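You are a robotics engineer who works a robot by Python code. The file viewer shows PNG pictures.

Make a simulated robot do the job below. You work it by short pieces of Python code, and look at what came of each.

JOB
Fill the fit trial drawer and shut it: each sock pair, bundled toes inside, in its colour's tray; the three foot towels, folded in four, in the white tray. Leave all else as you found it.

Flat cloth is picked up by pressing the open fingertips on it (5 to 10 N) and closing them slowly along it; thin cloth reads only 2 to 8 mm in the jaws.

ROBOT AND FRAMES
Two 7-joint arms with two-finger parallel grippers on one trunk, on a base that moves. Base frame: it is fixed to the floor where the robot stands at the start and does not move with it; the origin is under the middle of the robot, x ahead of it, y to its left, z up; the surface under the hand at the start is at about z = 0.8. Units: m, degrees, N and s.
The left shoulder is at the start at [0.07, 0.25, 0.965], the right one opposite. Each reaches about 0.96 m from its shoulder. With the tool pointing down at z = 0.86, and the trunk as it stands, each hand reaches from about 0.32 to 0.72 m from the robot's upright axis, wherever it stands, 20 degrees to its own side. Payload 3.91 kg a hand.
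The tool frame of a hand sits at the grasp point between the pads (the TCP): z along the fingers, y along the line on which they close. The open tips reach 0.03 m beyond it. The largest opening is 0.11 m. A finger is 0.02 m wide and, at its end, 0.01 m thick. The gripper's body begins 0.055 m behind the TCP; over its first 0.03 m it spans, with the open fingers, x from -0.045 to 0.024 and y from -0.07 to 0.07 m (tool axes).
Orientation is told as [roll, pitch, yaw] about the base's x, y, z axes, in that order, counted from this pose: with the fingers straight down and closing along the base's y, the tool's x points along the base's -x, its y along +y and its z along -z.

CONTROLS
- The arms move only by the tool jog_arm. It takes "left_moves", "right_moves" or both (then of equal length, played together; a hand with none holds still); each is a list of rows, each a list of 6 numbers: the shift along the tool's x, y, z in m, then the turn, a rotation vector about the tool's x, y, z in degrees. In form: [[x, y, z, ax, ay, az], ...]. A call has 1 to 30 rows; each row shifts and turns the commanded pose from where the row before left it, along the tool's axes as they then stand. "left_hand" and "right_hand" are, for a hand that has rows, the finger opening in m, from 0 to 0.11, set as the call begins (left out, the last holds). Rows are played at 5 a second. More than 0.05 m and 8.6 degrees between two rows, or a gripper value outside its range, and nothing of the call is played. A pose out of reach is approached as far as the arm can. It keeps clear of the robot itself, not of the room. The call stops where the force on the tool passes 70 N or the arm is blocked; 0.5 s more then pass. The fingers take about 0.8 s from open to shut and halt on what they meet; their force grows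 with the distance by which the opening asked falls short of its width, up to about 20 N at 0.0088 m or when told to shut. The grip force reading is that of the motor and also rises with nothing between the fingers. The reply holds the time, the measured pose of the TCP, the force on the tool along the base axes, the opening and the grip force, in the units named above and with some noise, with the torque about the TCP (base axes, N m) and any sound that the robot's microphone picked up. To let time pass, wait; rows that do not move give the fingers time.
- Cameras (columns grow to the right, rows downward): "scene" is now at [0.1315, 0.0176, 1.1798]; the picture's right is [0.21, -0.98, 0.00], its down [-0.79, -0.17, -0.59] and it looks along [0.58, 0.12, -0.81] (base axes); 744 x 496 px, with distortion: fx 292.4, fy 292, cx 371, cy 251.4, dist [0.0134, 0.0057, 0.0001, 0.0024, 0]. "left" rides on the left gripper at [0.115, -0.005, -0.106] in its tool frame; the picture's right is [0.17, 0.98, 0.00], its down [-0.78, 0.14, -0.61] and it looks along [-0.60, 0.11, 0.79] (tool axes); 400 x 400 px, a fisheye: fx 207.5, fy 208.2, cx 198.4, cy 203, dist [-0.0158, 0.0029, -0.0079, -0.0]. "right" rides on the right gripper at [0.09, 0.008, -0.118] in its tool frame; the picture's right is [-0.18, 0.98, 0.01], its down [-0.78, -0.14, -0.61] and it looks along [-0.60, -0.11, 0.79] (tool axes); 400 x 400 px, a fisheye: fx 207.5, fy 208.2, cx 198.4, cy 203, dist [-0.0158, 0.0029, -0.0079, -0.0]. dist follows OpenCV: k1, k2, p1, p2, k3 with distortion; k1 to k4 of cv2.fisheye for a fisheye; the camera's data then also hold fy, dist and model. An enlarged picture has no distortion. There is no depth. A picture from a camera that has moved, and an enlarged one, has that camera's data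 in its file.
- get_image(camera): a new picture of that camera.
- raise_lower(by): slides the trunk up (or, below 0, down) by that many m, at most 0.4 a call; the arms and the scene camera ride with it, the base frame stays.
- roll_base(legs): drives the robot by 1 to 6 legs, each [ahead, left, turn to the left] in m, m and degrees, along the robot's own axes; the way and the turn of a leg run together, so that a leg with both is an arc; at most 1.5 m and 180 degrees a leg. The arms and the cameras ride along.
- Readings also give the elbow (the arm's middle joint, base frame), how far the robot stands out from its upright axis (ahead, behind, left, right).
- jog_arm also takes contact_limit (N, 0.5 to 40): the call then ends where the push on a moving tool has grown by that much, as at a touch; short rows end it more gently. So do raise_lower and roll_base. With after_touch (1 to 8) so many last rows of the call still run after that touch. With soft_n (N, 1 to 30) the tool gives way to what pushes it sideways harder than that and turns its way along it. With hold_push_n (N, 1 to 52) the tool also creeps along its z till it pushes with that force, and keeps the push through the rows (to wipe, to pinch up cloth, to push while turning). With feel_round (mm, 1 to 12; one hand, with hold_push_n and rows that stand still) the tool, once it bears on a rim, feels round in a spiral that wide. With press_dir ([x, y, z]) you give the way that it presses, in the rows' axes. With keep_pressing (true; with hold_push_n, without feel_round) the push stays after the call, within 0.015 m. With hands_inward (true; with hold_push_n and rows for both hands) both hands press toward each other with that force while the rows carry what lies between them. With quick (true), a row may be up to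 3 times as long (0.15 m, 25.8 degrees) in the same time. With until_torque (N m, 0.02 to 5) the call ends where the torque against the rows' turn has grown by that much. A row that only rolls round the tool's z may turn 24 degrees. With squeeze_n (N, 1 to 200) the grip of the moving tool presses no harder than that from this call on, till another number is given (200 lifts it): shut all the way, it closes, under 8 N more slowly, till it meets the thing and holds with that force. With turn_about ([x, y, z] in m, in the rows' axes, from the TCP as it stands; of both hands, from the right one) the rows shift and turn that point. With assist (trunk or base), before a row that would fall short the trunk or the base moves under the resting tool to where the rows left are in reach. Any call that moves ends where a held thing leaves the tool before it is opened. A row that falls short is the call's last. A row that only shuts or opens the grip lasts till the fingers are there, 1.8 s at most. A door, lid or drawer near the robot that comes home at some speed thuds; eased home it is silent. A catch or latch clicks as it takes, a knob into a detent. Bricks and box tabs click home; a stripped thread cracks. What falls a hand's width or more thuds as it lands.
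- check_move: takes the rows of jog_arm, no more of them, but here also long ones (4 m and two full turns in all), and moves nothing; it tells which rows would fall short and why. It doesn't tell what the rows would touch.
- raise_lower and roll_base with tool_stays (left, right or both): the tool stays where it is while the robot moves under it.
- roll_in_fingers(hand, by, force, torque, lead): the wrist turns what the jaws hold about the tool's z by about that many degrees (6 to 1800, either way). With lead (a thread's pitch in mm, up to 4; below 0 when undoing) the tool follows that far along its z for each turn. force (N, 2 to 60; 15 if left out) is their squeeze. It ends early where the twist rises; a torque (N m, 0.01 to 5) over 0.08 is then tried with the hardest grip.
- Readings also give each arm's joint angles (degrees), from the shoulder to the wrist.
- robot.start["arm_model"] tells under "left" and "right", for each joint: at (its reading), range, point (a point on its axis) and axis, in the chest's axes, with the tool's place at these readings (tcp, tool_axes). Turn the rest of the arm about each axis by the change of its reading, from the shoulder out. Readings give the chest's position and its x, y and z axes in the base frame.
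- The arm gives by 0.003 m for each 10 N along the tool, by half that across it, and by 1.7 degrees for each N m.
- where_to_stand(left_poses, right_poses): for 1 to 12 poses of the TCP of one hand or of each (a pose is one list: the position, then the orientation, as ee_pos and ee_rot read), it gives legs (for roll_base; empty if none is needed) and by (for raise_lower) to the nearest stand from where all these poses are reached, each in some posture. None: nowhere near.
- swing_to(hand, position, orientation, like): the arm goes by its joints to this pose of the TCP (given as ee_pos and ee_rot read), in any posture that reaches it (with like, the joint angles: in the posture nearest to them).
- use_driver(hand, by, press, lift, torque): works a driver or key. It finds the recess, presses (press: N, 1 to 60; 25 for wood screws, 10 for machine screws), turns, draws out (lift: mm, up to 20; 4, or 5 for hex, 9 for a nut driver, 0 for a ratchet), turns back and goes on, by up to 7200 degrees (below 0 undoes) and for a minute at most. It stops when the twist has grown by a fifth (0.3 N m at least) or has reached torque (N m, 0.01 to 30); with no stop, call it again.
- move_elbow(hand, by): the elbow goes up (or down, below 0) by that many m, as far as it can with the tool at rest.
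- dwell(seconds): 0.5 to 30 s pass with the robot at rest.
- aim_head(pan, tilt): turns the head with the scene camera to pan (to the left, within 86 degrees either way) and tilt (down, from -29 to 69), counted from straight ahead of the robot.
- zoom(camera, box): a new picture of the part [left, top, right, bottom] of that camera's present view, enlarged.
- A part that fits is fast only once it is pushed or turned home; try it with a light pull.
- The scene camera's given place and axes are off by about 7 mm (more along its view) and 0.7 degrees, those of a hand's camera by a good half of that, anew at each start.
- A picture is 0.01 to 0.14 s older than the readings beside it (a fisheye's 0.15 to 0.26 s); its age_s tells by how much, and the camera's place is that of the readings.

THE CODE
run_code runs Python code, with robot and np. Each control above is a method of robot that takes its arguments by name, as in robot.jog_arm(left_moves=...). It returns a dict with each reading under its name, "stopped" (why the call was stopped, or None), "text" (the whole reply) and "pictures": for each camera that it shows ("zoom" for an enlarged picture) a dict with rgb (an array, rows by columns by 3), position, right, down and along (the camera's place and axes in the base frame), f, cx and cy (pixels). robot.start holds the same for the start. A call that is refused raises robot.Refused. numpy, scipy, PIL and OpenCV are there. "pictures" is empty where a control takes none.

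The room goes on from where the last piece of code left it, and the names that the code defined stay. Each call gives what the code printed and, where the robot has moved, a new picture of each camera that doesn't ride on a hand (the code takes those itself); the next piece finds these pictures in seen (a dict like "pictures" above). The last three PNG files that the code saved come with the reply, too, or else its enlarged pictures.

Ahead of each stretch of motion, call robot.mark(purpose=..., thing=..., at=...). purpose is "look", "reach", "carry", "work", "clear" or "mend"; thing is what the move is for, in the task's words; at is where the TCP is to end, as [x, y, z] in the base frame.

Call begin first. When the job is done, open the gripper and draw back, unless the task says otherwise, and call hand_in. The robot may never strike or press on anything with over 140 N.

Request:
begin()

```text
The code runs in /workdir/runs/start0.
t: 0.0
left_ee_pos: [0.5756, 0.4285, 0.9286]
left_ee_rot: [-0.2, -0.4, 0.4]
left_force: [0.0, 0.0, 0.0]
left_ft_torque: [0.0, 0.0, 0.0]
left_finger_gap: 0.1099
left_grasp_force: 0.0
left_joint angles: [87.0, 61.3, -62.2, 94.4, 90.2, -114.7, 33.1]
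left_elbow: [0.2782, 0.592, 0.9639]
right_ee_pos: [0.6842, -0.1531, 0.8803]
right_ee_rot: [0.2, -0.3, -0.1]
right_force: [0.0, 0.0, 0.0]
right_ft_torque: [0.0, 0.0, 0.0]
right_finger_gap: 0.1099
right_grasp_force: 0.0
right_joint angles: [90.3, 27.0, -73.8, 77.5, -93.6, 105.5, -129.9]
right_elbow: [0.435, -0.4149, 0.9729]
trunk travel left (down, up): [-0.4, 0.54]
robot x, y, heading: [0.0006, 0.0001, -0.1]
stands out: [0.74, 0.29, 0.67, 0.5]
chest position: [0.004, 0.0008, 0.9647]
chest axes: [[1.0, 0.0, -0.0042], [0.0, 1.0, -0.001], [0.0042, 0.001, 1.0]]
head pan, tilt: [12.2, 53.7]
at 0 s; pictures: scene
```

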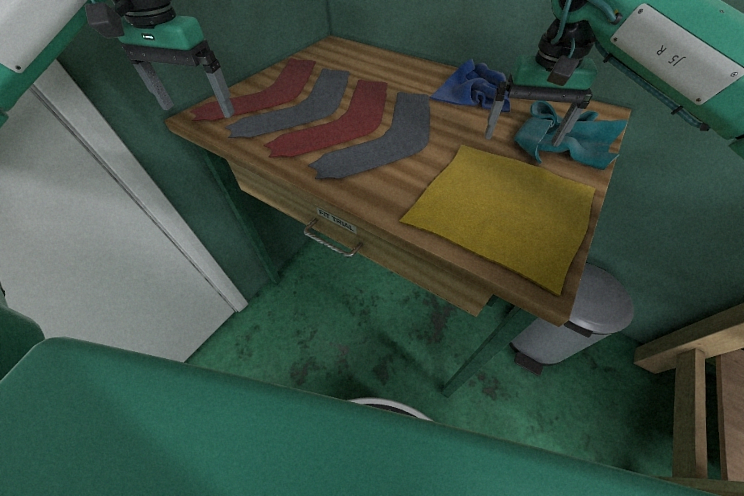

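```python
import numpy as np, cv2
from PIL import Image
print(robot.start.keys())
for k,v in robot.start.items():
    if k not in('pictures','text'): print(k,v)
p=robot.start['pictures']['scene']
print({k:v for k,v in p.items() if k!='rgb'})
z=robot.zoom(camera='scene',box=[160,20,460,220])
Image.fromarray(z['pictures']['zoom']['rgb']).save('z1.png')
print({k:v for k,v in z['pictures']['zoom'].items() if k!='rgb'})
z=robot.zoom(camera='scene',box=[380,40,680,320])
Image.fromarray(z['pictures']['zoom']['rgb']).save('z2.png')
z=robot.zoom(camera='scene',box=[220,150,520,350])
Image.fromarray(z['pictures']['zoom']['rgb']).save('z3.png')
```

```text
dict_keys(['stopped', 'text', 't', 'left_ee_pos', 'left_ee_rot', 'left_force', 'left_ft_torque', 'left_finger_gap', 'left_grasp_force', 'left_joint angles', 'left_elbow', 'right_ee_pos', 'right_ee_rot', 'right_force', 'right_ft_torque', 'right_finger_gap', 'right_grasp_force', 'right_joint angles', 'right_elbow', 'trunk travel left (down, up)', 'robot x, y, heading', 'stands out', 'chest position', 'chest axes', 'head pan, tilt', 'pictures', 'arm_model'])
stopped None
t 0.0
left_ee_pos [0.5756, 0.4285, 0.9286]
left_ee_rot [-0.2, -0.4, 0.4]
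left_force [0.0, 0.0, 0.0]
left_ft_torque [0.0, 0.0, 0.0]
left_finger_gap 0.1099
left_grasp_force 0.0
left_joint angles [87.0, 61.3, -62.2, 94.4, 90.2, -114.7, 33.1]
left_elbow [0.2782, 0.592, 0.9639]
right_ee_pos [0.6842, -0.1531, 0.8803]
right_ee_rot [0.2, -0.3, -0.1]
right_force [0.0, 0.0, 0.0]
right_ft_torque [0.0, 0.0, 0.0]
right_finger_gap 0.1099
right_grasp_force 0.0
right_joint angles [90.3, 27.0, -73.8, 77.5, -93.6, 105.5, -129.9]
right_elbow [0.435, -0.4149, 0.9729]
trunk travel left (down, up) [-0.4, 0.54]
robot x, y, heading [0.0006, 0.0001, -0.1]
stands out [0.74, 0.29, 0.67, 0.5]
chest position [0.004, 0.0008, 0.9647]
chest axes [[1.0, 0.0, -0.0042], [0.0, 1.0, -0.001], [0.0042, 0.001, 1.0]]
head pan, tilt [12.2, 53.7]
arm_model {'left': {'at': [87.03, 61.32, -62.16, 94.37, 90.24, -114.66, 33.06], 'range': [[-66.0, 170.0], [-23.0, 147.0], [-147.0, 147.0], [2.0, 144.0], [-164.0, 164.0], [-115.0, 115.0], [-172.0, 172.0]], 'point': [[0.0659, 0.1735, 0.0008], [0.0659, 0.2491, 0.0009], [0.1234, 0.3543, -0.0018], [0.2736, 0.5915, 0.0007], [0.3742, 0.5502, 0.0517], [0.5649, 0.4268, 0.1598], [0.5658, 0.4267, 0.1049]], 'axis': [[0.0, -1.0, -0.001], [0.0475, -0.001, 0.9989], [-0.4794, -0.8773, 0.0219], [0.3672, -0.2233, -0.9029], [-0.7582, 0.4905, -0.4296], [-0.5404, -0.8414, -0.007], [-0.0153, 0.0015, 0.9999]], 'slides': [False, False, False, False, False, False, False], 'tcp': [0.5678, 0.4266, -0.0301], 'tool_axes': [[-0.9999, -0.0061, -0.0153], [-0.0061, 1.0, -0.0016], [0.0153, -0.0015, -0.9999]]}, 'right': {'at': [90.31, 27.05, -73.79, 77.54, -93.58, 105.5, -129.94], 'range': [[-66.0, 170.0], [-23.0, 147.0], [-147.0, 147.0], [2.0, 144.0], [-164.0, 164.0], [-115.0, 115.0], [-172.0, 172.0]], 'point': [[0.0659, -0.1753, 0.0004], [0.0659, -0.2509, 0.0004], [0.1728, -0.3055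, 0.0013], [0.4308, -0.4158, 0.0093], [0.5193, -0.3411, 0.0413], [0.6742, -0.1557, 0.1115], [0.6749, -0.1554, 0.0565]], 'axis': [[0.0, -1.0, -0.001], [0.0096, 0.001, -1.0], [0.8906, -0.4548, 0.0081], [-0.1361, -0.2495, 0.9588], [0.6159, 0.7367, 0.2792], [-0.766, 0.6428, -0.0065], [0.0129, 0.0053, -0.9999]], 'slides': [False, False, False, False, False, False, False], 'tcp': [0.6767, -0.1547, -0.0785], 'tool_axes': [[-0.9999, 0.0012, -0.0129], [0.0011, 1.0, 0.0053], [0.0129, 0.0053, -0.9999]]}}
{'position': array([0.1315, 0.0176, 1.1798]), 'right': array([ 2.108e-01, -9.775e-01,  1.000e-04]), 'down': array([-0.7904, -0.1705, -0.5883]), 'along': array([ 0.5751,  0.124 , -0.8086]), 'f': 292.4, 'cx': 371.0, 'cy': 251.4, 'fy': 292.0, 'dist': array([0.0134, 0.0057, 0.0001, 0.0024, 0.    ]), 'model': 'radial', 'age_s': 0.104}
{'position': array([0.1315, 0.0176, 1.1798]), 'right': array([ 2.108e-01, -9.775e-01,  1.000e-04]), 'down': array([-0.7904, -0.1705, -0.5883]), 'along': array([ 0.5751,  0.124 , -0.8086]), 'f': 727.9, 'cx': 523.2, 'cy': 574.6, 'age_s': 0.104}
at 0 s; pictures: z1.png, z2.png, z3.png
```

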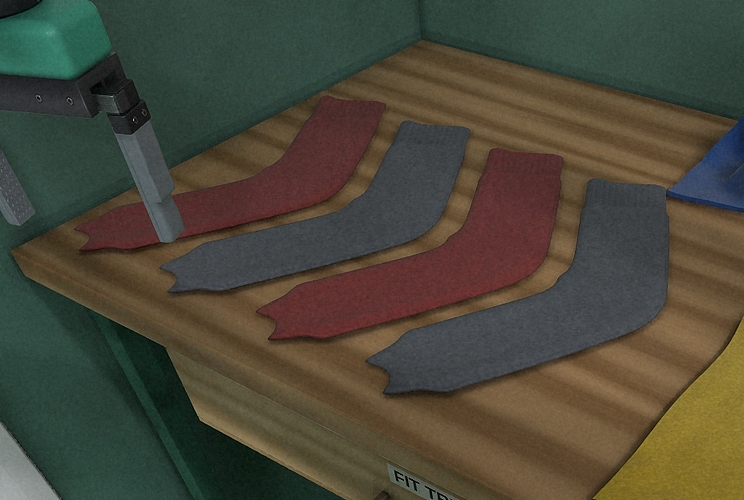

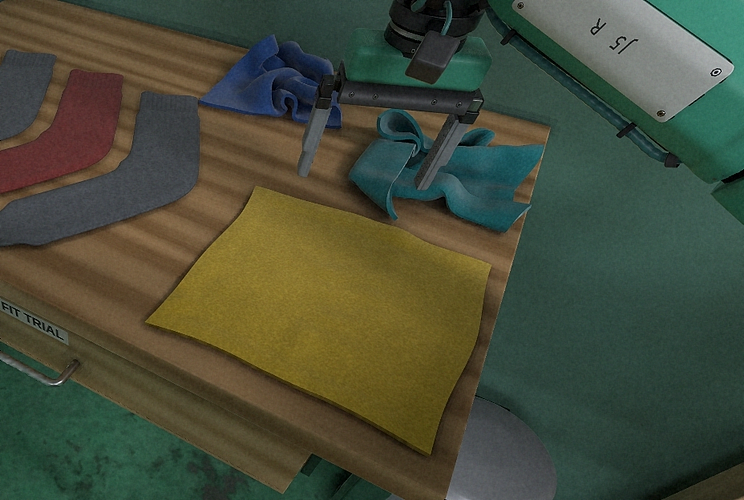

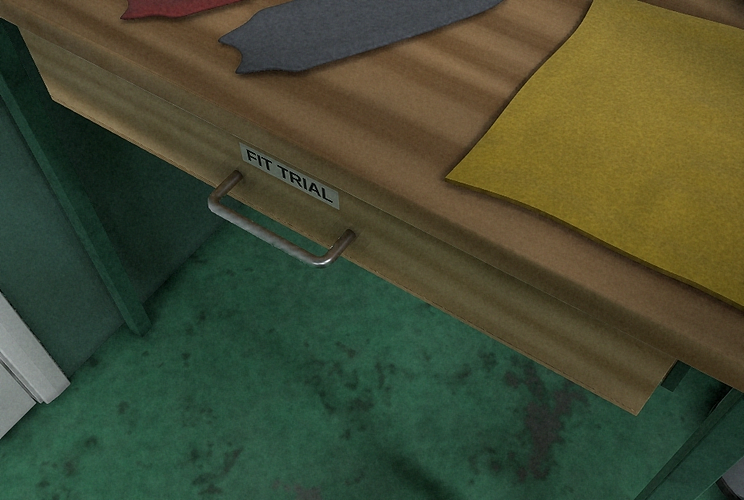

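```python
from scipy.spatial.transform import Rotation as Rot
def proj(p,P):
    P=np.asarray(P,float).reshape(-1,3)
    d=P-np.asarray(p['position'])
    X=np.stack([d@np.asarray(p['right']),d@np.asarray(p['down']),d@np.asarray(p['along'])],1)
    fx=p['f'];fy=p.get('fy',fx)
    m=p.get('model')
    z=np.where(X[:,2]>1e-4,X[:,2],np.nan)
    x=X[:,0]/z;y=X[:,1]/z
    if m is None or 'dist' not in p:
        pass
    elif 'fish' in m:
        k=p['dist'];r=np.hypot(X[:,0],X[:,1])+1e-12;th=np.arctan2(r,X[:,2])
        thd=th*(1+k[0]*th**2+k[1]*th**4+k[2]*th**6+k[3]*th**8)
        thd=np.where(th<1.5,thd,np.nan)
        x=X[:,0]/r*thd;y=X[:,1]/r*thd
    else:
        k1,k2,p1,p2,k3=p['dist'];r2=x*x+y*y;c=1+k1*r2+k2*r2**2+k3*r2**3
        x,y=x*c+2*p1*x*y+p2*(r2+2*x*x),y*c+p1*(r2+2*y*y)+2*p2*x*y
    return np.stack([fx*x+p['cx'],fy*y+p['cy']],1)
def ray(p,uv):
    uv=np.asarray(uv,float).reshape(-1,2)
    fx=p['f'];fy=p.get('fy',fx);K=np.array([[fx,0,p['cx']],[0,fy,p['cy']],[0,0,1.]])
    m=p.get('model')
    if m is None or 'dist' not in p:
        n=np.stack([(uv[:,0]-p['cx'])/fx,(uv[:,1]-p['cy'])/fy],1)
    elif 'fish' in m:
        n=cv2.fisheye.undistortPoints(uv.reshape(-1,1,2),K,np.asarray(p['dist'],float)[:4].reshape(4,1)).reshape(-1,2)
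    else:
        n=cv2.undistortPoints(uv.reshape(-1,1,2),K,np.asarray(p['dist'],float)).reshape(-1,2)
    D=n[:,:1]*np.asarray(p['right'])+n[:,1:]*np.asarray(p['down'])+np.asarray(p['along'])
    return D/np.linalg.norm(D,axis=1,keepdims=True)
def onz(p,uv,z=0.8):
    D=ray(p,uv);o=np.asarray(p['position'])
    return o+D*((z-o[2])/D[:,2:3])
def tri(obs):
    A=np.zeros((3,3));b=np.zeros(3)
    for p,uv in obs:
        d=ray(p,uv)[0];M=np.eye(3)-np.outer(d,d);A+=M;b+=M@np.asarray(p['position'])
    X=np.linalg.solve(A,b)
    res=[np.linalg.norm(np.cross(X-np.asarray(p['position']),ray(p,uv)[0])) for p,uv in obs]
    return X,res
def top(p,xr=(0.25,1.05),yr=(-0.5,0.7),z=0.8,s=900,grid=0.05,gain=1.4,raw=False):
    # picture: up = +x, left = +y
    H=int((xr[1]-xr[0])*s);W=int((yr[1]-yr[0])*s)
    v,u=np.mgrid[0:H,0:W]
    P=np.stack([xr[1]-v/s,yr[1]-u/s,np.full(u.shape,z)],-1)
    uv=np.nan_to_num(proj(p,P.reshape(-1,3)),nan=-100).reshape(H,W,2).astype(np.float32)
    im=cv2.remap(np.ascontiguousarray(p['rgb']),uv[...,0],uv[...,1],cv2.INTER_CUBIC)
    if raw: return im
    im=np.clip(im.astype(float)*gain,0,255).astype(np.uint8)
    if grid:
        ov=im.copy()
        for x in np.arange(np.ceil(xr[0]/grid-1e-6)*grid,xr[1],grid):
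            vv=int(round((xr[1]-x)*s));cv2.line(ov,(0,vv),(W,vv),(255,255,255),1)
        for y in np.arange(np.ceil(yr[0]/grid-1e-6)*grid,yr[1],grid):
            uu=int(round((yr[1]-y)*s));cv2.line(ov,(uu,0),(uu,H),(255,255,255),1)
        im=cv2.addWeighted(ov,0.25,im,0.75,0)
        for x in np.arange(np.ceil(xr[0]/grid-1e-6)*grid,xr[1],grid):
            vv=int(round((xr[1]-x)*s));cv2.putText(im,'%.2f'%x,(2,vv-2),0,0.38,(255,255,0),1)
        for y in np.arange(np.ceil(yr[0]/grid-1e-6)*grid,yr[1],grid):
            uu=int(round((yr[1]-y)*s));cv2.putText(im,'%.2f'%y,(uu-14,11),0,0.36,(255,255,0),1)
    return im
def save(im,n): Image.fromarray(im).save(n)
def pic(c):
    r=robot.get_image(camera=c);return r['pictures'][c]
def zm(c,box):
    return robot.zoom(camera=c,box=[int(b) for b in box])['pictures']['zoom']
S0=pic('scene');L0=pic('left');R0=pic('right')
save(top(S0),'top.png')
save(np.hstack([cv2.resize(L0['rgb'],None,fx=1.8,fy=1.8,interpolation=cv2.INTER_CUBIC),cv2.resize(R0['rgb'],None,fx=1.8,fy=1.8,interpolation=cv2.INTER_CUBIC)]),'hands.png')
for q in (L0,R0): print({k:v for k,v in q.items() if k!='rgb'})
```

```text
{'position': array([0.4603, 0.4229, 1.0331]), 'right': array([-0.1821,  0.9833, -0.0029]), 'down': array([0.7767, 0.1456, 0.6128]), 'along': array([ 0.603 ,  0.1093, -0.7902]), 'f': 207.5, 'cx': 198.4, 'cy': 203.0, 'fy': 208.2, 'dist': array([-0.0158,  0.0029, -0.0079, -0.    ]), 'model': 'fisheye', 'age_s': 0.212}
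{'position': array([ 0.5939, -0.1449,  0.997 ]), 'right': array([ 0.1795,  0.9838, -0.0022]), 'down': array([ 0.7756, -0.1402,  0.6154]), 'along': array([ 0.605 , -0.1121, -0.7883]), 'f': 207.5, 'cx': 198.4, 'cy': 203.0, 'fy': 208.2, 'dist': array([-0.0158,  0.0029, -0.0079, -0.    ]), 'model': 'fisheye', 'age_s': 0.176}
at 0 s; pictures: top.png, hands.png
```

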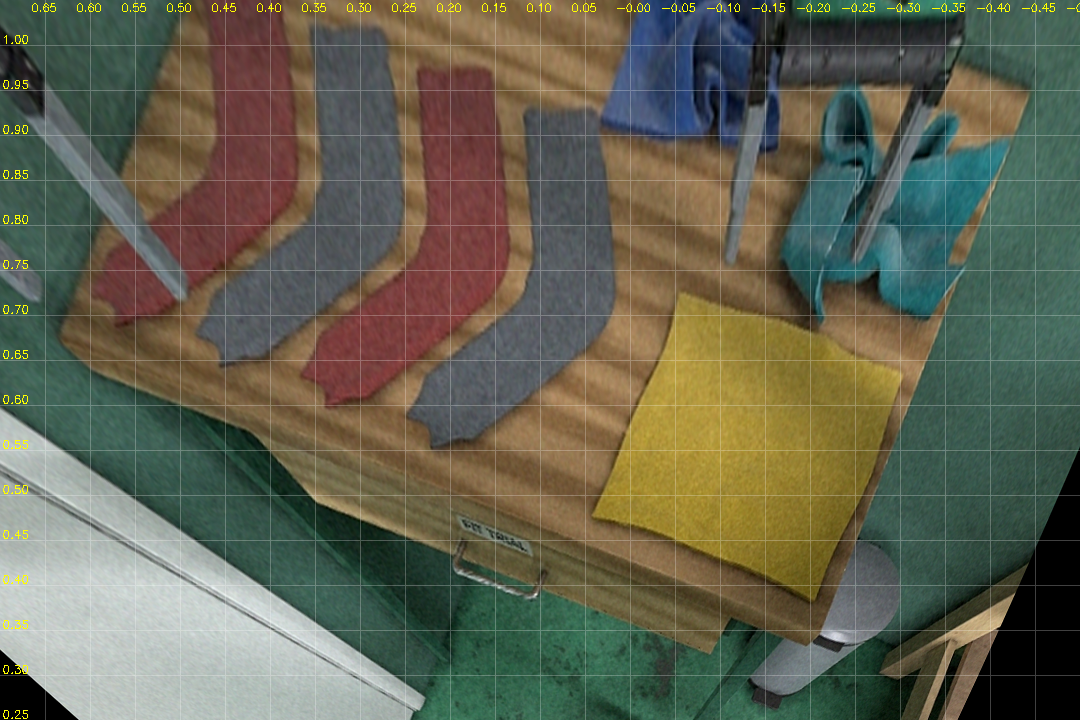

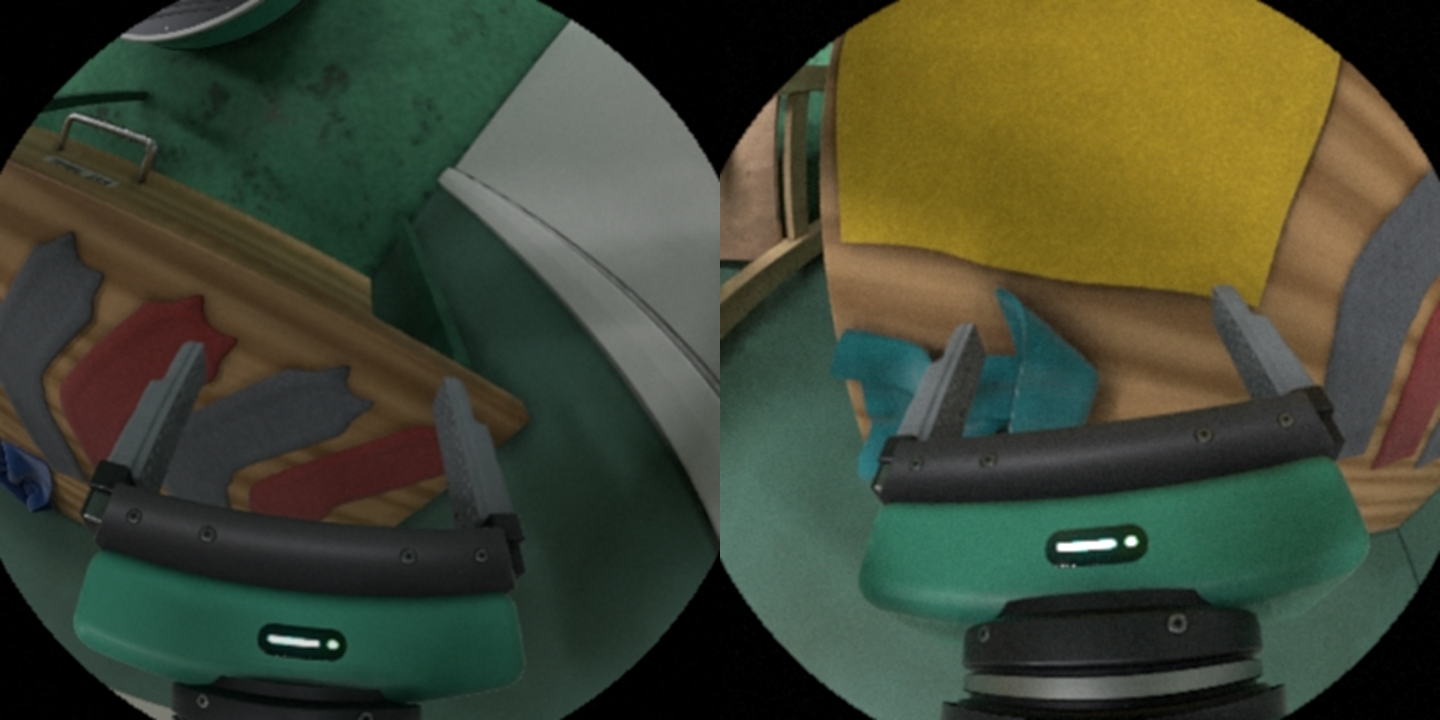

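```python
def big(p,g=1.5): return np.clip(p['rgb'].astype(float)*g,0,255).astype(np.uint8)
ZL=zm('left',[0,40,140,180]); save(big(ZL),'a.png'); print(ZL['rgb'].shape)
ZS=zm('scene',[280,170,400,270]); save(big(ZS),'b.png'); print(ZS['rgb'].shape)
ZR=zm('right',[40,60,340,260]); save(big(ZR),'c.png'); print(ZR['rgb'].shape)
```

```text
(400, 400, 3)
(500, 744, 3)
(400, 400, 3)
at 0 s; pictures: a.png, b.png, c.png
```

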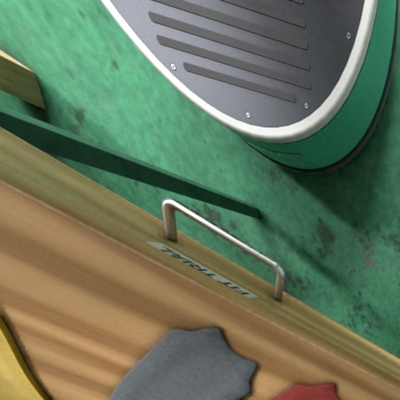

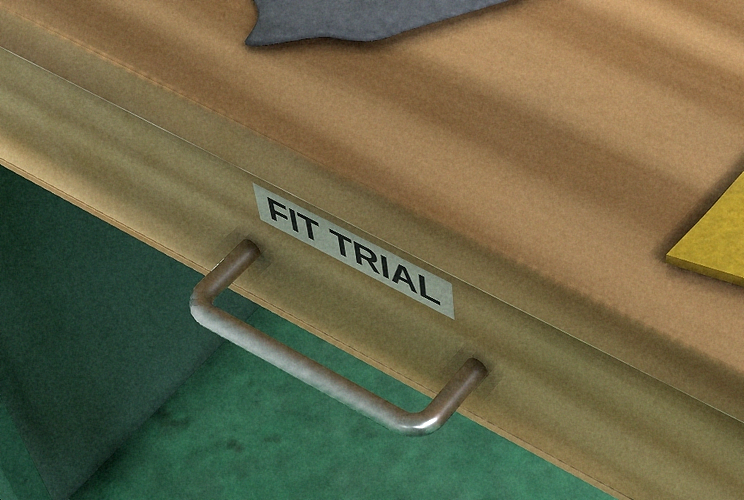

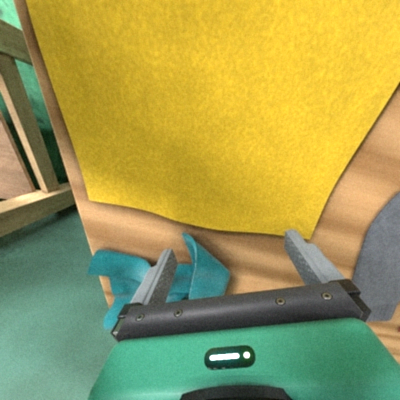

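```python
print('post L',tri([(ZL,(279,298)),(ZS,(249,249))]))
print('post R',tri([(ZL,(171,239)),(ZS,(477,368))]))
print('corner L',tri([(ZL,(280,269)),(ZS,(198,303))]))
print('corner R',tri([(ZL,(168,204)),(ZS,(420,427))]))
print('toe',tri([(ZL,(219,327)),(ZS,(247,44))]))
print('toe',tri([(L0,(74/1.8,232/1.8)),(ZS,(247,44))]))
print('tab corner',tri([(L0,(529/1.8,415/1.8)),(S0,(165,121))]))
print('yel far R',tri([(ZR,(88,200)),(S0,(595,189))]))
print('yel far L',tri([(ZR,(310,240)),(S0,(462,145))]))
print('teal',tri([(ZR,(183,235)),(S0,(540,163))]))
for n,uv in dict(FL=(166,121),FR=(569,315),BR=(631,110),BL=(331,36)).items(): print(n,onz(S0,uv,0.8))
save(top(S0,xr=(0.3,1.35),yr=(-0.5,0.7),s=800),'top.png')
```

```text
post L (array([0.52874384, 0.22742002, 0.70342966]), [np.float64(0.000488247821392466), np.float64(0.0004882478213925225)])
post R (array([0.48629787, 0.11418899, 0.70452856]), [np.float64(0.0015891342207908108), np.float64(0.0015891342207908453)])
corner L (array([0.49362633, 0.23798657, 0.70496573]), [np.float64(0.0005227526100498638), np.float64(0.0005227526100498062)])
corner R (array([0.4533094 , 0.12906781, 0.70488061]), [np.float64(0.002490840685571754), np.float64(0.002490840685571596)])
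toe (array([0.54696547, 0.21788527, 0.80445524]), [np.float64(0.0009914838195973046), np.float64(0.0009914838195971682)])
toe (array([0.54743098, 0.21819471, 0.803883  ]), [np.float64(0.0008712943952278435), np.float64(0.0008712943952276452)])
tab corner (array([0.66614088, 0.62702459, 0.80212636]), [np.float64(0.0010718913090712791), np.float64(0.0010718913090715368)])
yel far R (array([ 0.62154012, -0.29623367,  0.80724438]), [np.float64(0.0002388523549775283), np.float64(0.00023885235497743946)])
yel far L (array([ 0.71298713, -0.05403245,  0.80826892]), [np.float64(0.002014461394996624), np.float64(0.0020144613949964496)])
teal (array([ 0.67950023, -0.20732886,  0.8084482 ]), [np.float64(0.00045986920834069204), np.float64(0.00045986920834073205)])
FL [[0.67082405 0.627922   0.8       ]]
FR [[ 0.35315757 -0.21230975  0.8       ]]
BR [[ 0.94310442 -0.44328403  0.8       ]]
BL [[1.26070711 0.40184568 0.8       ]]
at 0 s; pictures: top.png
```

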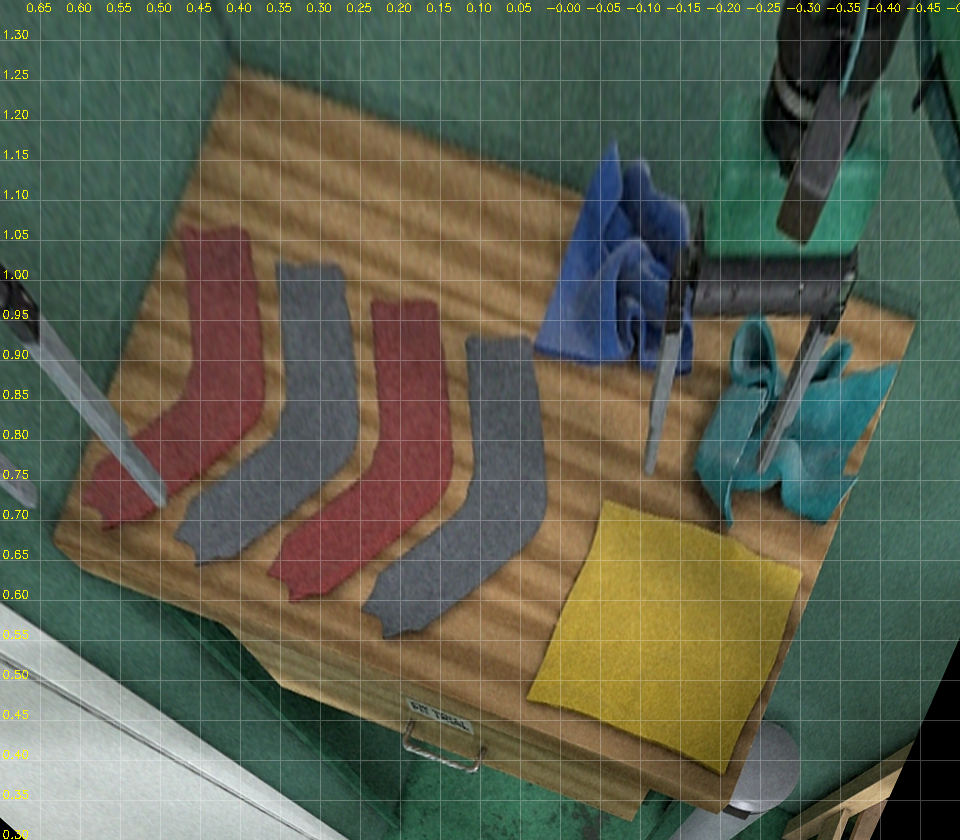

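```python
FL=np.array([0.6708,0.6279]);FR=np.array([0.3532,-0.2123])
TB=(FL-FR)/np.linalg.norm(FL-FR);TA=np.array([TB[1],-TB[0]]);TO=(FL+FR)/2
TH=np.degrees(np.arctan2(TA[1],TA[0]));print(TH,TO)
def T(d,l,z=0.8): 
    q=TO+d*TA+l*TB;return np.array([q[0],q[1],z])
def iT(P):
    P=np.asarray(P,float).reshape(-1,3);q=P[:,:2]-TO
    return np.round(np.stack([q@TA,q@TB,P[:,2]],1),4).squeeze()
def ttop(p,dr=(-0.1,0.66),lr=(-0.5,0.5),z=0.8,s=1100,grid=0.05,gain=1.5,raw=False):
    H=int((dr[1]-dr[0])*s);W=int((lr[1]-lr[0])*s)
    v,u=np.mgrid[0:H,0:W];d=dr[1]-v/s;l=lr[1]-u/s
    P=np.stack([TO[0]+d*TA[0]+l*TB[0],TO[1]+d*TA[1]+l*TB[1],np.full(u.shape,z)],-1)
    uv=np.nan_to_num(proj(p,P.reshape(-1,3)),nan=-100).reshape(H,W,2).astype(np.float32)
    im=cv2.remap(np.ascontiguousarray(p['rgb']),uv[...,0],uv[...,1],cv2.INTER_CUBIC)
    if raw: return im
    im=np.clip(im.astype(float)*gain,0,255).astype(np.uint8)
    if grid:
        ov=im.copy()
        ds=np.arange(np.ceil(dr[0]/grid-1e-6)*grid,dr[1],grid);ls=np.arange(np.ceil(lr[0]/grid-1e-6)*grid,lr[1],grid)
        for x in ds:
            vv=int(round((dr[1]-x)*s));cv2.line(ov,(0,vv),(W,vv),(255,255,255),1)
        for y in ls:
            uu=int(round((lr[1]-y)*s));cv2.line(ov,(uu,0),(uu,H),(255,255,255),1)
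        im=cv2.addWeighted(ov,0.25,im,0.75,0)
        for x in ds:
            vv=int(round((dr[1]-x)*s));cv2.putText(im,'%.2f'%x,(2,vv-2),0,0.4,(255,255,0),1)
        for y in ls:
            uu=int(round((lr[1]-y)*s));cv2.putText(im,'%.2f'%y,(uu-14,11),0,0.38,(255,255,0),1)
    return im
for n,uv in dict(door=(240,312),door2=(186,360),legL=(277,283),legR=(446,393),wallfloor=(300,250),binpedal=(527,368),backwallfloor=(640,345),bench=(690,475)).items(): print(n,iT(onz(S0,uv,0.0)))
print('door tri',iT(tri([(S0,(246,304)),(L0,(441/1.8,180/1.8))])[0]))
print('drawer BL',iT(tri([(S0,(240,189)),(L0,(371/1.8,278/1.8))])[0]))
print('robot',iT([0,0,0]),'elbows',iT(robot.start['left_elbow']),iT(robot.start['right_elbow']))
print('hands',iT(robot.start['left_ee_pos']),iT(robot.start['right_ee_pos']))
print('handle',iT([[0.4936,0.238,0.705],[0.4533,0.129,0.705],[0.5287,0.2274,0.7034],[0.4863,0.1142,0.7045]]))
save(ttop(S0),'top.png')
save(big(zm('scene',[420,45,540,125]),1.8),'a.png')
save(big(zm('scene',[505,90,640,180]),1.8),'b.png')
```

```text
-20.70685467353092 [0.512  0.2078]
door [-0.1489  0.4541  0.    ]
door2 [-0.4026  0.4767  0.    ]
legL [0.0441 0.4207 0.    ]
legR [ 0.0405 -0.4268  0.    ]
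wallfloor [0.2464 0.457  0.    ]
binpedal [ 0.2913 -0.6493  0.    ]
backwallfloor [ 0.6247 -0.9934  0.    ]
bench [ 0.2452 -1.1485  0.    ]
door tri [-0.1062  0.461  -0.0014]
drawer BL [0.01   0.2811 0.6661]
robot [-0.4055 -0.3754  0.    ] elbows [-0.3545  0.2767  0.9639] [ 0.1482 -0.6097  0.9729]
hands [-0.0185  0.2289  0.9286] [ 0.2887 -0.2767  0.8803]
handle [[-0.0279  0.0217  0.705 ]
 [-0.027  -0.0945  0.705 ]
 [ 0.0087  0.0242  0.7034]
 [ 0.0091 -0.0966  0.7045]]
at 0 s; pictures: top.png, a.png, b.png
```

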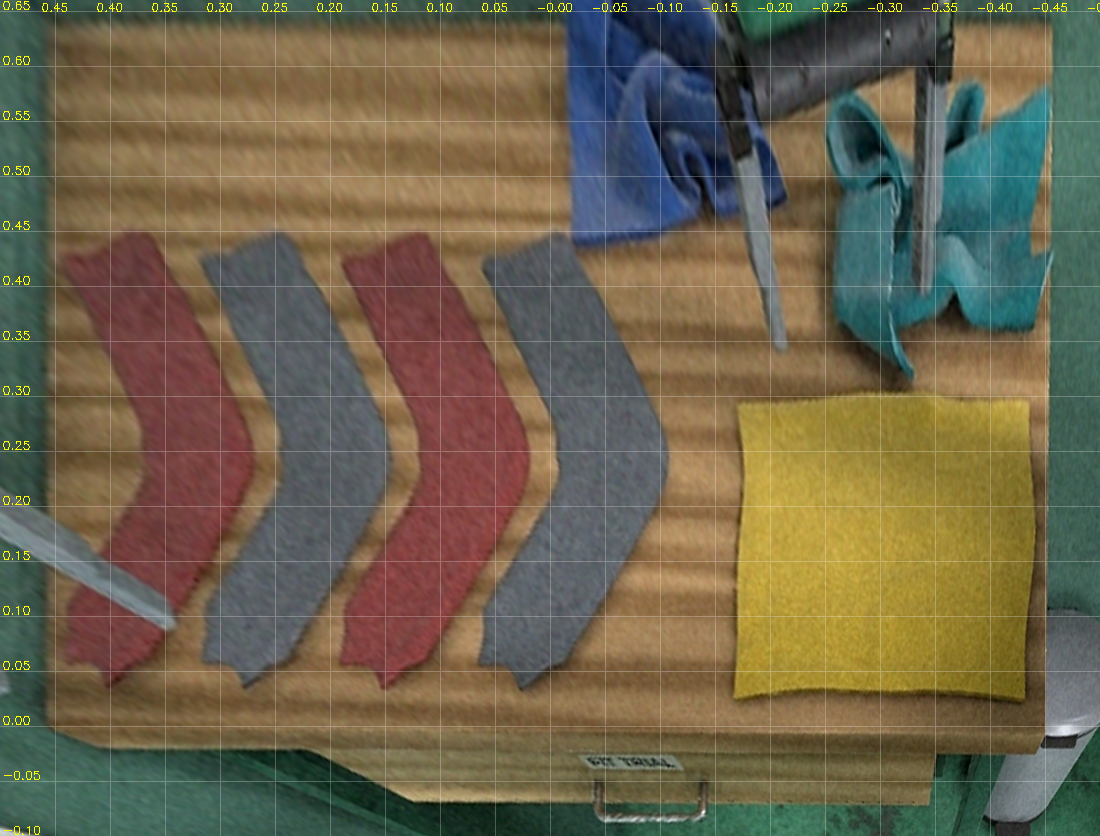

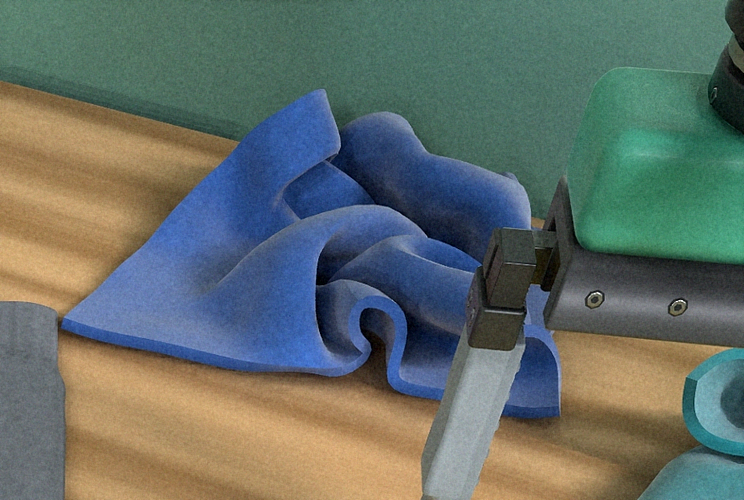

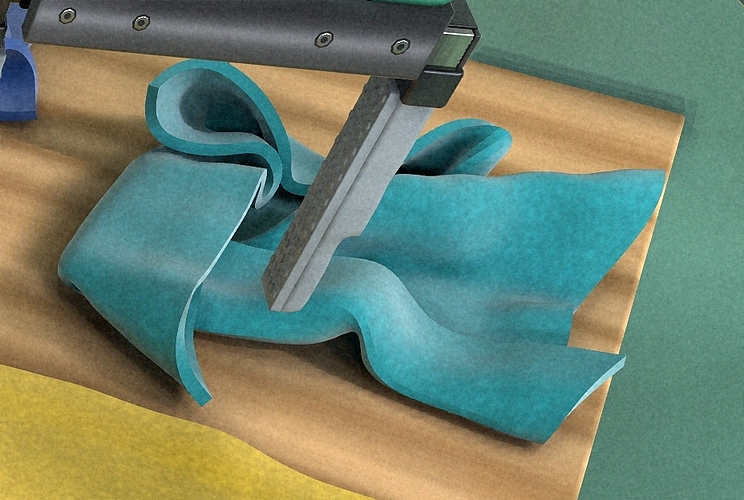

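```python
Z=zm('left',[20,0,160,140]); save(cv2.resize(big(Z),None,fx=2,fy=2),'a.png'); print({k:v for k,v in Z.items() if k!='rgb'})
AM=robot.start['arm_model']
def fk(hand,q,st):
    m=AM[hand];R=np.eye(3);t=np.zeros(3);pts=[]
    for i in range(7):
        a=np.array(m['axis'][i]);a/=np.linalg.norm(a);p=np.array(m['point'][i])
        pts.append(R@p+t)
        Ri=Rot.from_rotvec(a*np.radians(q[i]-m['at'][i])).as_matrix()
        t=R@(p-Ri@p)+t;R=R@Ri
    tcp=R@np.array(m['tcp'])+t;Rt=R@np.array(m['tool_axes']).T
    C=np.array(st['chest axes']).T;c=np.array(st['chest position'])
    return (np.array(pts)@C.T+c),C@tcp+c,C@Rt
for h in('left','right'):
    pts,tcp,Rt=fk(h,robot.start[h+'_joint angles'],robot.start);print(np.round(pts,3),tcp);print(np.linalg.norm(pts[3]-pts[1]),np.linalg.norm(pts[5]-pts[3]))
r=robot.check_move(left_moves=[[0,-0.2,0,0,0,0]]);print(r)
```

```text
{'position': array([0.4603, 0.4229, 1.0331]), 'right': array([-0.1821,  0.9833, -0.0029]), 'down': array([0.7767, 0.1456, 0.6128]), 'along': array([ 0.603 ,  0.1093, -0.7902]), 'f': 205.0, 'cx': 439.4, 'cy': 439.4, 'age_s': 0.212}
[[0.07  0.174 0.965]
 [0.07  0.25  0.965]
 [0.127 0.355 0.962]
 [0.278 0.592 0.964]
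 [0.379 0.551 1.014]
 [0.57  0.427 1.121]
 [0.57  0.427 1.066]] [0.5715796  0.42723671 0.93127727]
0.40047293127298456 0.37053499031989345
[[ 0.07  -0.174  0.965]
 [ 0.07  -0.25   0.965]
 [ 0.177 -0.305  0.966]
 [ 0.435 -0.415  0.973]
 [ 0.524 -0.34   1.004]
 [ 0.679 -0.154  1.073]
 [ 0.679 -0.154  1.018]] [ 0.68047401 -0.1536567   0.88332384]
0.4005310287832254 0.3705971525082332
{'stopped': None, 'text': 'every row is in reach', 'every row is in reach': '', 'pictures': {}}
at 0 s; pictures: scene, a.png
```

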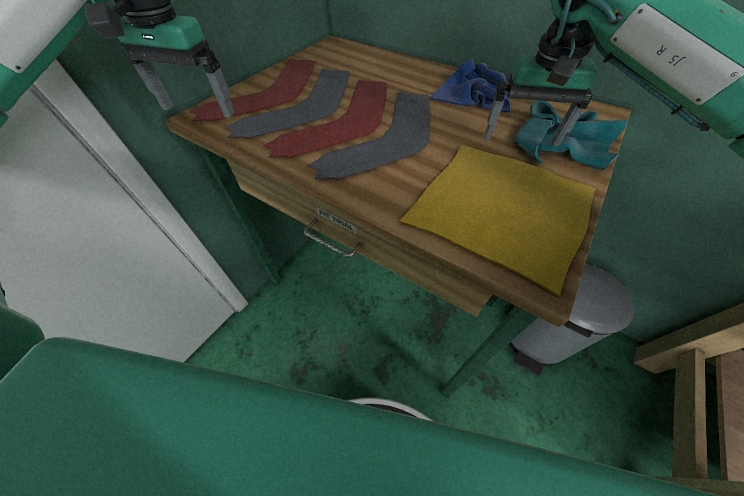

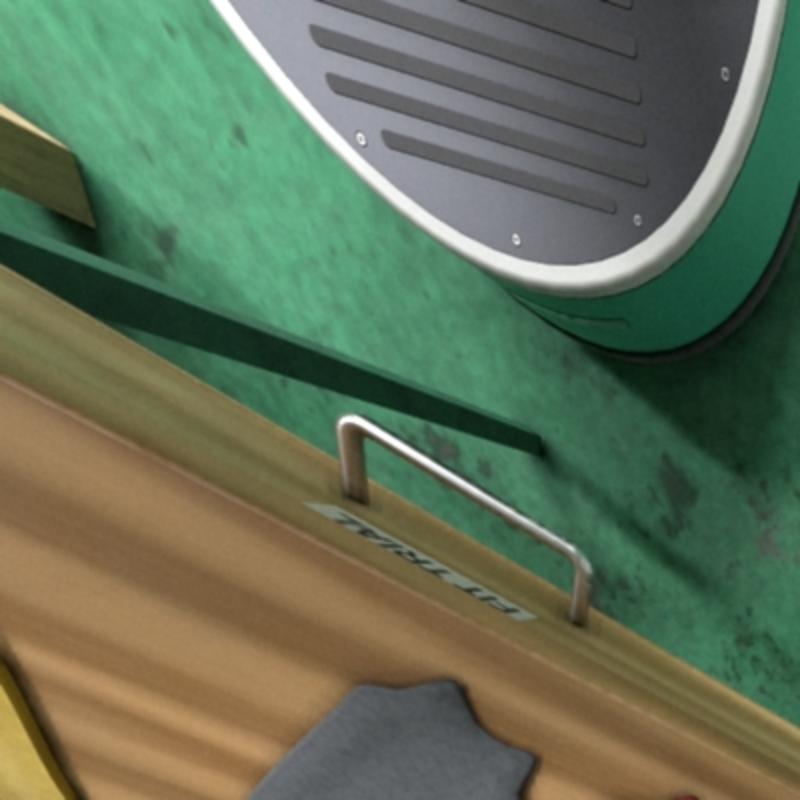

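```python
from scipy.spatial.transform import Slerp
R00=np.diag([-1.,1,-1])
ST=dict(robot.start)
def upd(r):
    for k,v in r.items():
        if k not in('pictures',): ST[k]=v
    return r
def Rof(rpy): return Rot.from_euler('xyz',rpy,degrees=True).as_matrix()@R00
def rpy(R): return Rot.from_matrix(R@R00).as_euler('xyz',degrees=True)
def pose(h): return np.array(ST[h+'_ee_pos'],float),Rof(ST[h+'_ee_rot'])
RT=Rot.from_euler('z',TH,degrees=True).as_matrix()
def O(yaw=0,lean=0,toward=180):
    """tool orientation: yaw in the table frame; the wrist leans by `lean` toward table heading `toward`"""
    a=np.radians(toward);ax=np.array([-np.sin(a),np.cos(a),0])
    return RT@Rot.from_rotvec(ax*np.radians(lean)).as_matrix()@Rot.from_euler('z',yaw,degrees=True).as_matrix()@R00
def tip(h):
    p,R=pose(h);return p+0.03*R[:,2]
def W(d,l,z,R):
    """waypoint by fingertip place in the table frame"""
    return (T(d,l,z)-0.03*R[:,2],R)
def rep(r=None):
    if r is not None and r.get('stopped'): print('STOPPED:',r['stopped'])
    for h in('left','right'):
        p,R=pose(h)
        print(h,'tip',iT(tip(h)),'rpyT',np.round(rpy(RT.T@R),1),'gap',ST[h+'_finger_gap'],'gf',ST[h+'_grasp_force'],'F',ST[h+'_force'],'elb',iT(ST[h+'_elbow']),'q',ST[h+'_joint angles'])
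    b=ST['robot x, y, heading'];print('t',ST['t'],'base',iT([b[0],b[1],0])[:2],round(b[2]-TH,1),'chest z',ST['chest position'][2])
    if r is not None:
        for ln in r['text'].split('\n'):
            if not any(ln.startswith(k) for k in('t:','left_','right_','trunk travel','robot x','stands out','chest ','head pan')): print('  >',ln)
def dense(p0,R0,wps,smooth=True,m=40):
    P=[p0]+[w[0] for w in wps];Rs=Rot.from_matrix([R0]+[w[1] for w in wps])
    P=np.array(P);n=len(P)
    seg=np.array([max(np.linalg.norm(P[i+1]-P[i]),np.degrees((Rs[i].inv()*Rs[i+1]).magnitude())*0.045/8*0.5,1e-4) for i in range(n-1)])
    k=np.r_[0,np.cumsum(seg)]
    from scipy.interpolate import PchipInterpolator,interp1d
    f=PchipInterpolator(k,P) if (smooth and n>2) else interp1d(k,P,axis=0)
    u=np.concatenate([np.linspace(k[i],k[i+1],m,endpoint=False) for i in range(n-1)]+[[k[-1]]])
    return f(u),Slerp(k,Rs)(u)
def plan(left=None,right=None,step=0.04,ang=7.5,smooth=True,n=None,sync=None,start=None):
    D={}
    for h,w in(('left',left),('right',right)):
        if w is not None:
            p0,R0=(start or {}).get(h) or pose(h)
            P,Rs=dense(p0,R0,w,smooth)
            c=np.maximum(np.linalg.norm(np.diff(P,axis=0),axis=1)/step,np.degrees((Rs[:-1].inv()*Rs[1:]).magnitude())/ang)+1e-7
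            D[h]=[P,Rs,c]
    if len(D)==2 and (sync if sync is not None else len(left)==len(right)):
        c=np.maximum(D['left'][2],D['right'][2]);D['left'][2]=c;D['right'][2]=c
    tot=max(v[2].sum() for v in D.values())
    if n is None: n=int(np.ceil(tot+(1 if tot>2 else 0)))
    n=max(n,1)
    w=np.ones(n)
    if n>=4: w[0]=0.55;w[-1]=0.45
    fr=np.r_[0,np.cumsum(w)]/w.sum()
    out={}
    for h,(P,Rs,c) in D.items():
        s=np.r_[0,np.cumsum(c)];s/=s[-1];fr[-1]=1;s[-1]=1
        Pq=np.stack([np.interp(fr,s,P[:,i]) for i in range(3)],1);Rq=Slerp(s,Rs)(np.clip(fr,0,1))
        rows=[]
        for i in range(n):
            rows.append([float(x) for x in np.r_[Rq[i].inv().apply(Pq[i+1]-Pq[i]),np.degrees((Rq[i].inv()*Rq[i+1]).as_rotvec())]])
        out[h+'_moves']=rows
    return out
def chk(pl):
    n=len(next(iter(pl.values())))
    r=robot.check_move(**{k:v[:30] for k,v in pl.items()});print('check',n,'rows:',r['text']);return r['text'].startswith('every row')
def run(pl,lh=None,rh=None,quiet=False,**kw):
    n=len(next(iter(pl.values())))
    for i in range(0,n,30):
        a={k:v[i:i+30] for k,v in pl.items()}
        if i==0:
            if lh is not None: a['left_hand']=lh
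            if rh is not None: a['right_hand']=rh
        r=upd(robot.jog_arm(**a,**kw))
        if r['stopped']: break
    if not quiet or r['stopped']: rep(r)
    return r
def still(hands,n):
    return {h+'_moves':[[0.]*6 for _ in range(n)] for h in hands}
def mark(purpose,thing,at): robot.mark(purpose=purpose,thing=thing,at=[float(x) for x in at])
def tzoom(d0,d1,l0,l1,z=0.8,z1=None):
    S=pic('scene')
    pts=[T(d,l,zz) for d in(d0,d1) for l in(l0,l1) for zz in (z,z1 or z)]
    uv=proj(S,pts);lo=np.maximum(uv.min(0),0);hi=np.minimum(uv.max(0),[743,495])
    return zm('scene',[lo[0],lo[1],hi[0]+1,hi[1]+1])
def hands_png(name='hands.png',s=1.8,g=1.3):
    L=pic('left');R=pic('right')
    save(np.hstack([cv2.resize(big(q,g),None,fx=s,fy=s,interpolation=cv2.INTER_CUBIC) for q in(L,R)]),name);return L,R
ZY=tzoom(0,0.34,-0.47,-0.13)
save(ttop(ZY,dr=(-0.02,0.36),lr=(-0.48,-0.1),z=0.806,s=2200,grid=0.02),'a.png')
mark('reach','yellow foot towel',T(0.26,-0.39,0.86))
r=upd(robot.raise_lower(by=0.28));rep(r)
```

```text
left tip [-0.0172  0.2291  1.1775] rpyT [-0.2 -0.3 21.1] gap 0.1099 gf 0.0 F [0.2, 0.1, 0.1] elb [-0.3547  0.2766  1.243 ] q [86.9, 61.3, -62.0, 94.5, 90.3, -114.7, 33.2]
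right tip [ 0.2895 -0.2757  1.1298] rpyT [ 0.1 -0.2 20.6] gap 0.1099 gf 0.2 F [0.1, 0.0, -0.1] elb [ 0.1482 -0.6099  1.2519] q [90.2, 27.0, -73.7, 77.6, -93.6, 105.6, -129.9]
t 4.0 base [-0.4049 -0.3751] 20.6 chest z 1.2443
at 4 s; pictures: scene, a.png
```

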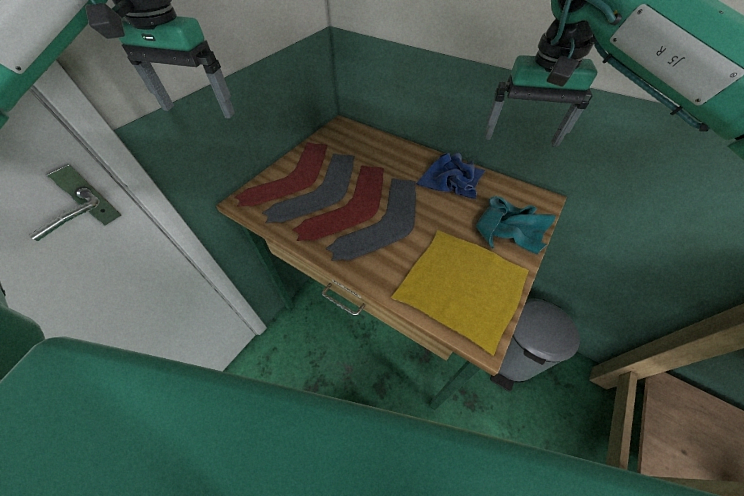

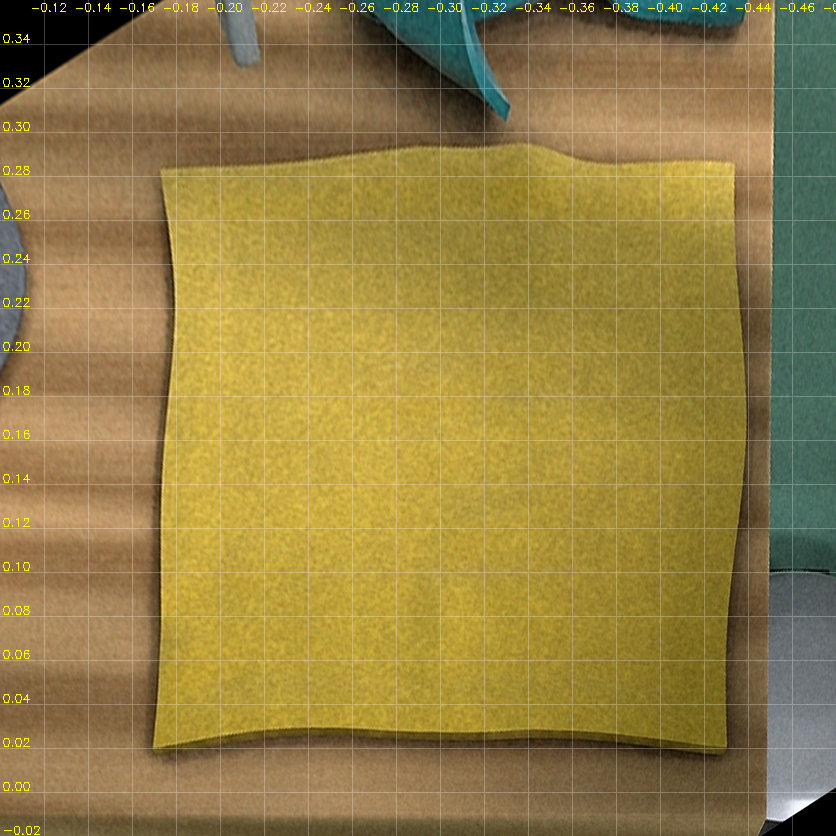

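```python
S1=pic('scene');L1,R1=pic('left'),pic('right')
ZA=tzoom(-0.02,0.64,-0.46,0.46)
save(ttop(ZA,z=0.805,dr=(-0.05,0.66)),'top.png')
ZT=tzoom(0.28,0.64,-0.47,0.02,z1=0.88);save(big(ZT,1.8),'a.png')
def onl(p,uv,l):
    D=ray(p,uv)[0];o=np.asarray(p['position']);n=np.r_[TB,0]
    return o+D*((T(0,l)-o)@n/(D@n))
print('lever',iT(onl(S1,(83,194),0.46)),iT(onl(S1,(95,203),0.41)),iT(onl(S1,(33,238),0.41)))
print('corners',[iT(onz(S1,uv)) for uv in[(218,207),(497,371),(566,198),(339,115)]])
RL=O(-90);RR=O(90)
pl=plan(left=[W(0.10,-0.02,1.0,O(-40)),W(0.255,-0.20,0.87,RL),W(0.255,-0.20,0.815,RL)]);chk(pl)
p,R=W(0.255,-0.405,0.88,RR)
print(robot.where_to_stand(right_poses=[list(map(float,np.r_[p,rpy(R)]))])['text'])
save(np.hstack([big(L1),big(R1)]),'hands.png')
```

```text
lever [-0.226   0.46    1.0208] [-0.2274  0.41    1.0223] [-0.3385  0.41    1.0226]
corners [array([-4.000e-04,  4.446e-01,  8.000e-01]), array([-0.0045, -0.4486,  0.8   ]), array([ 0.6277, -0.4567,  0.8   ]), array([0.6385, 0.4478, 0.8   ])]
check 19 rows: left hand would fall short: row 16, 17 (row 16: the arm would meet the other arm; short by 0.02 m and 4.0 degrees; another posture of the arm reaches the last pose; with assist the robot looks for a place from which the rows are in reach)
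legs: []
by: 0.0
at 4 s; pictures: scene, top.png, a.png, hands.png
```

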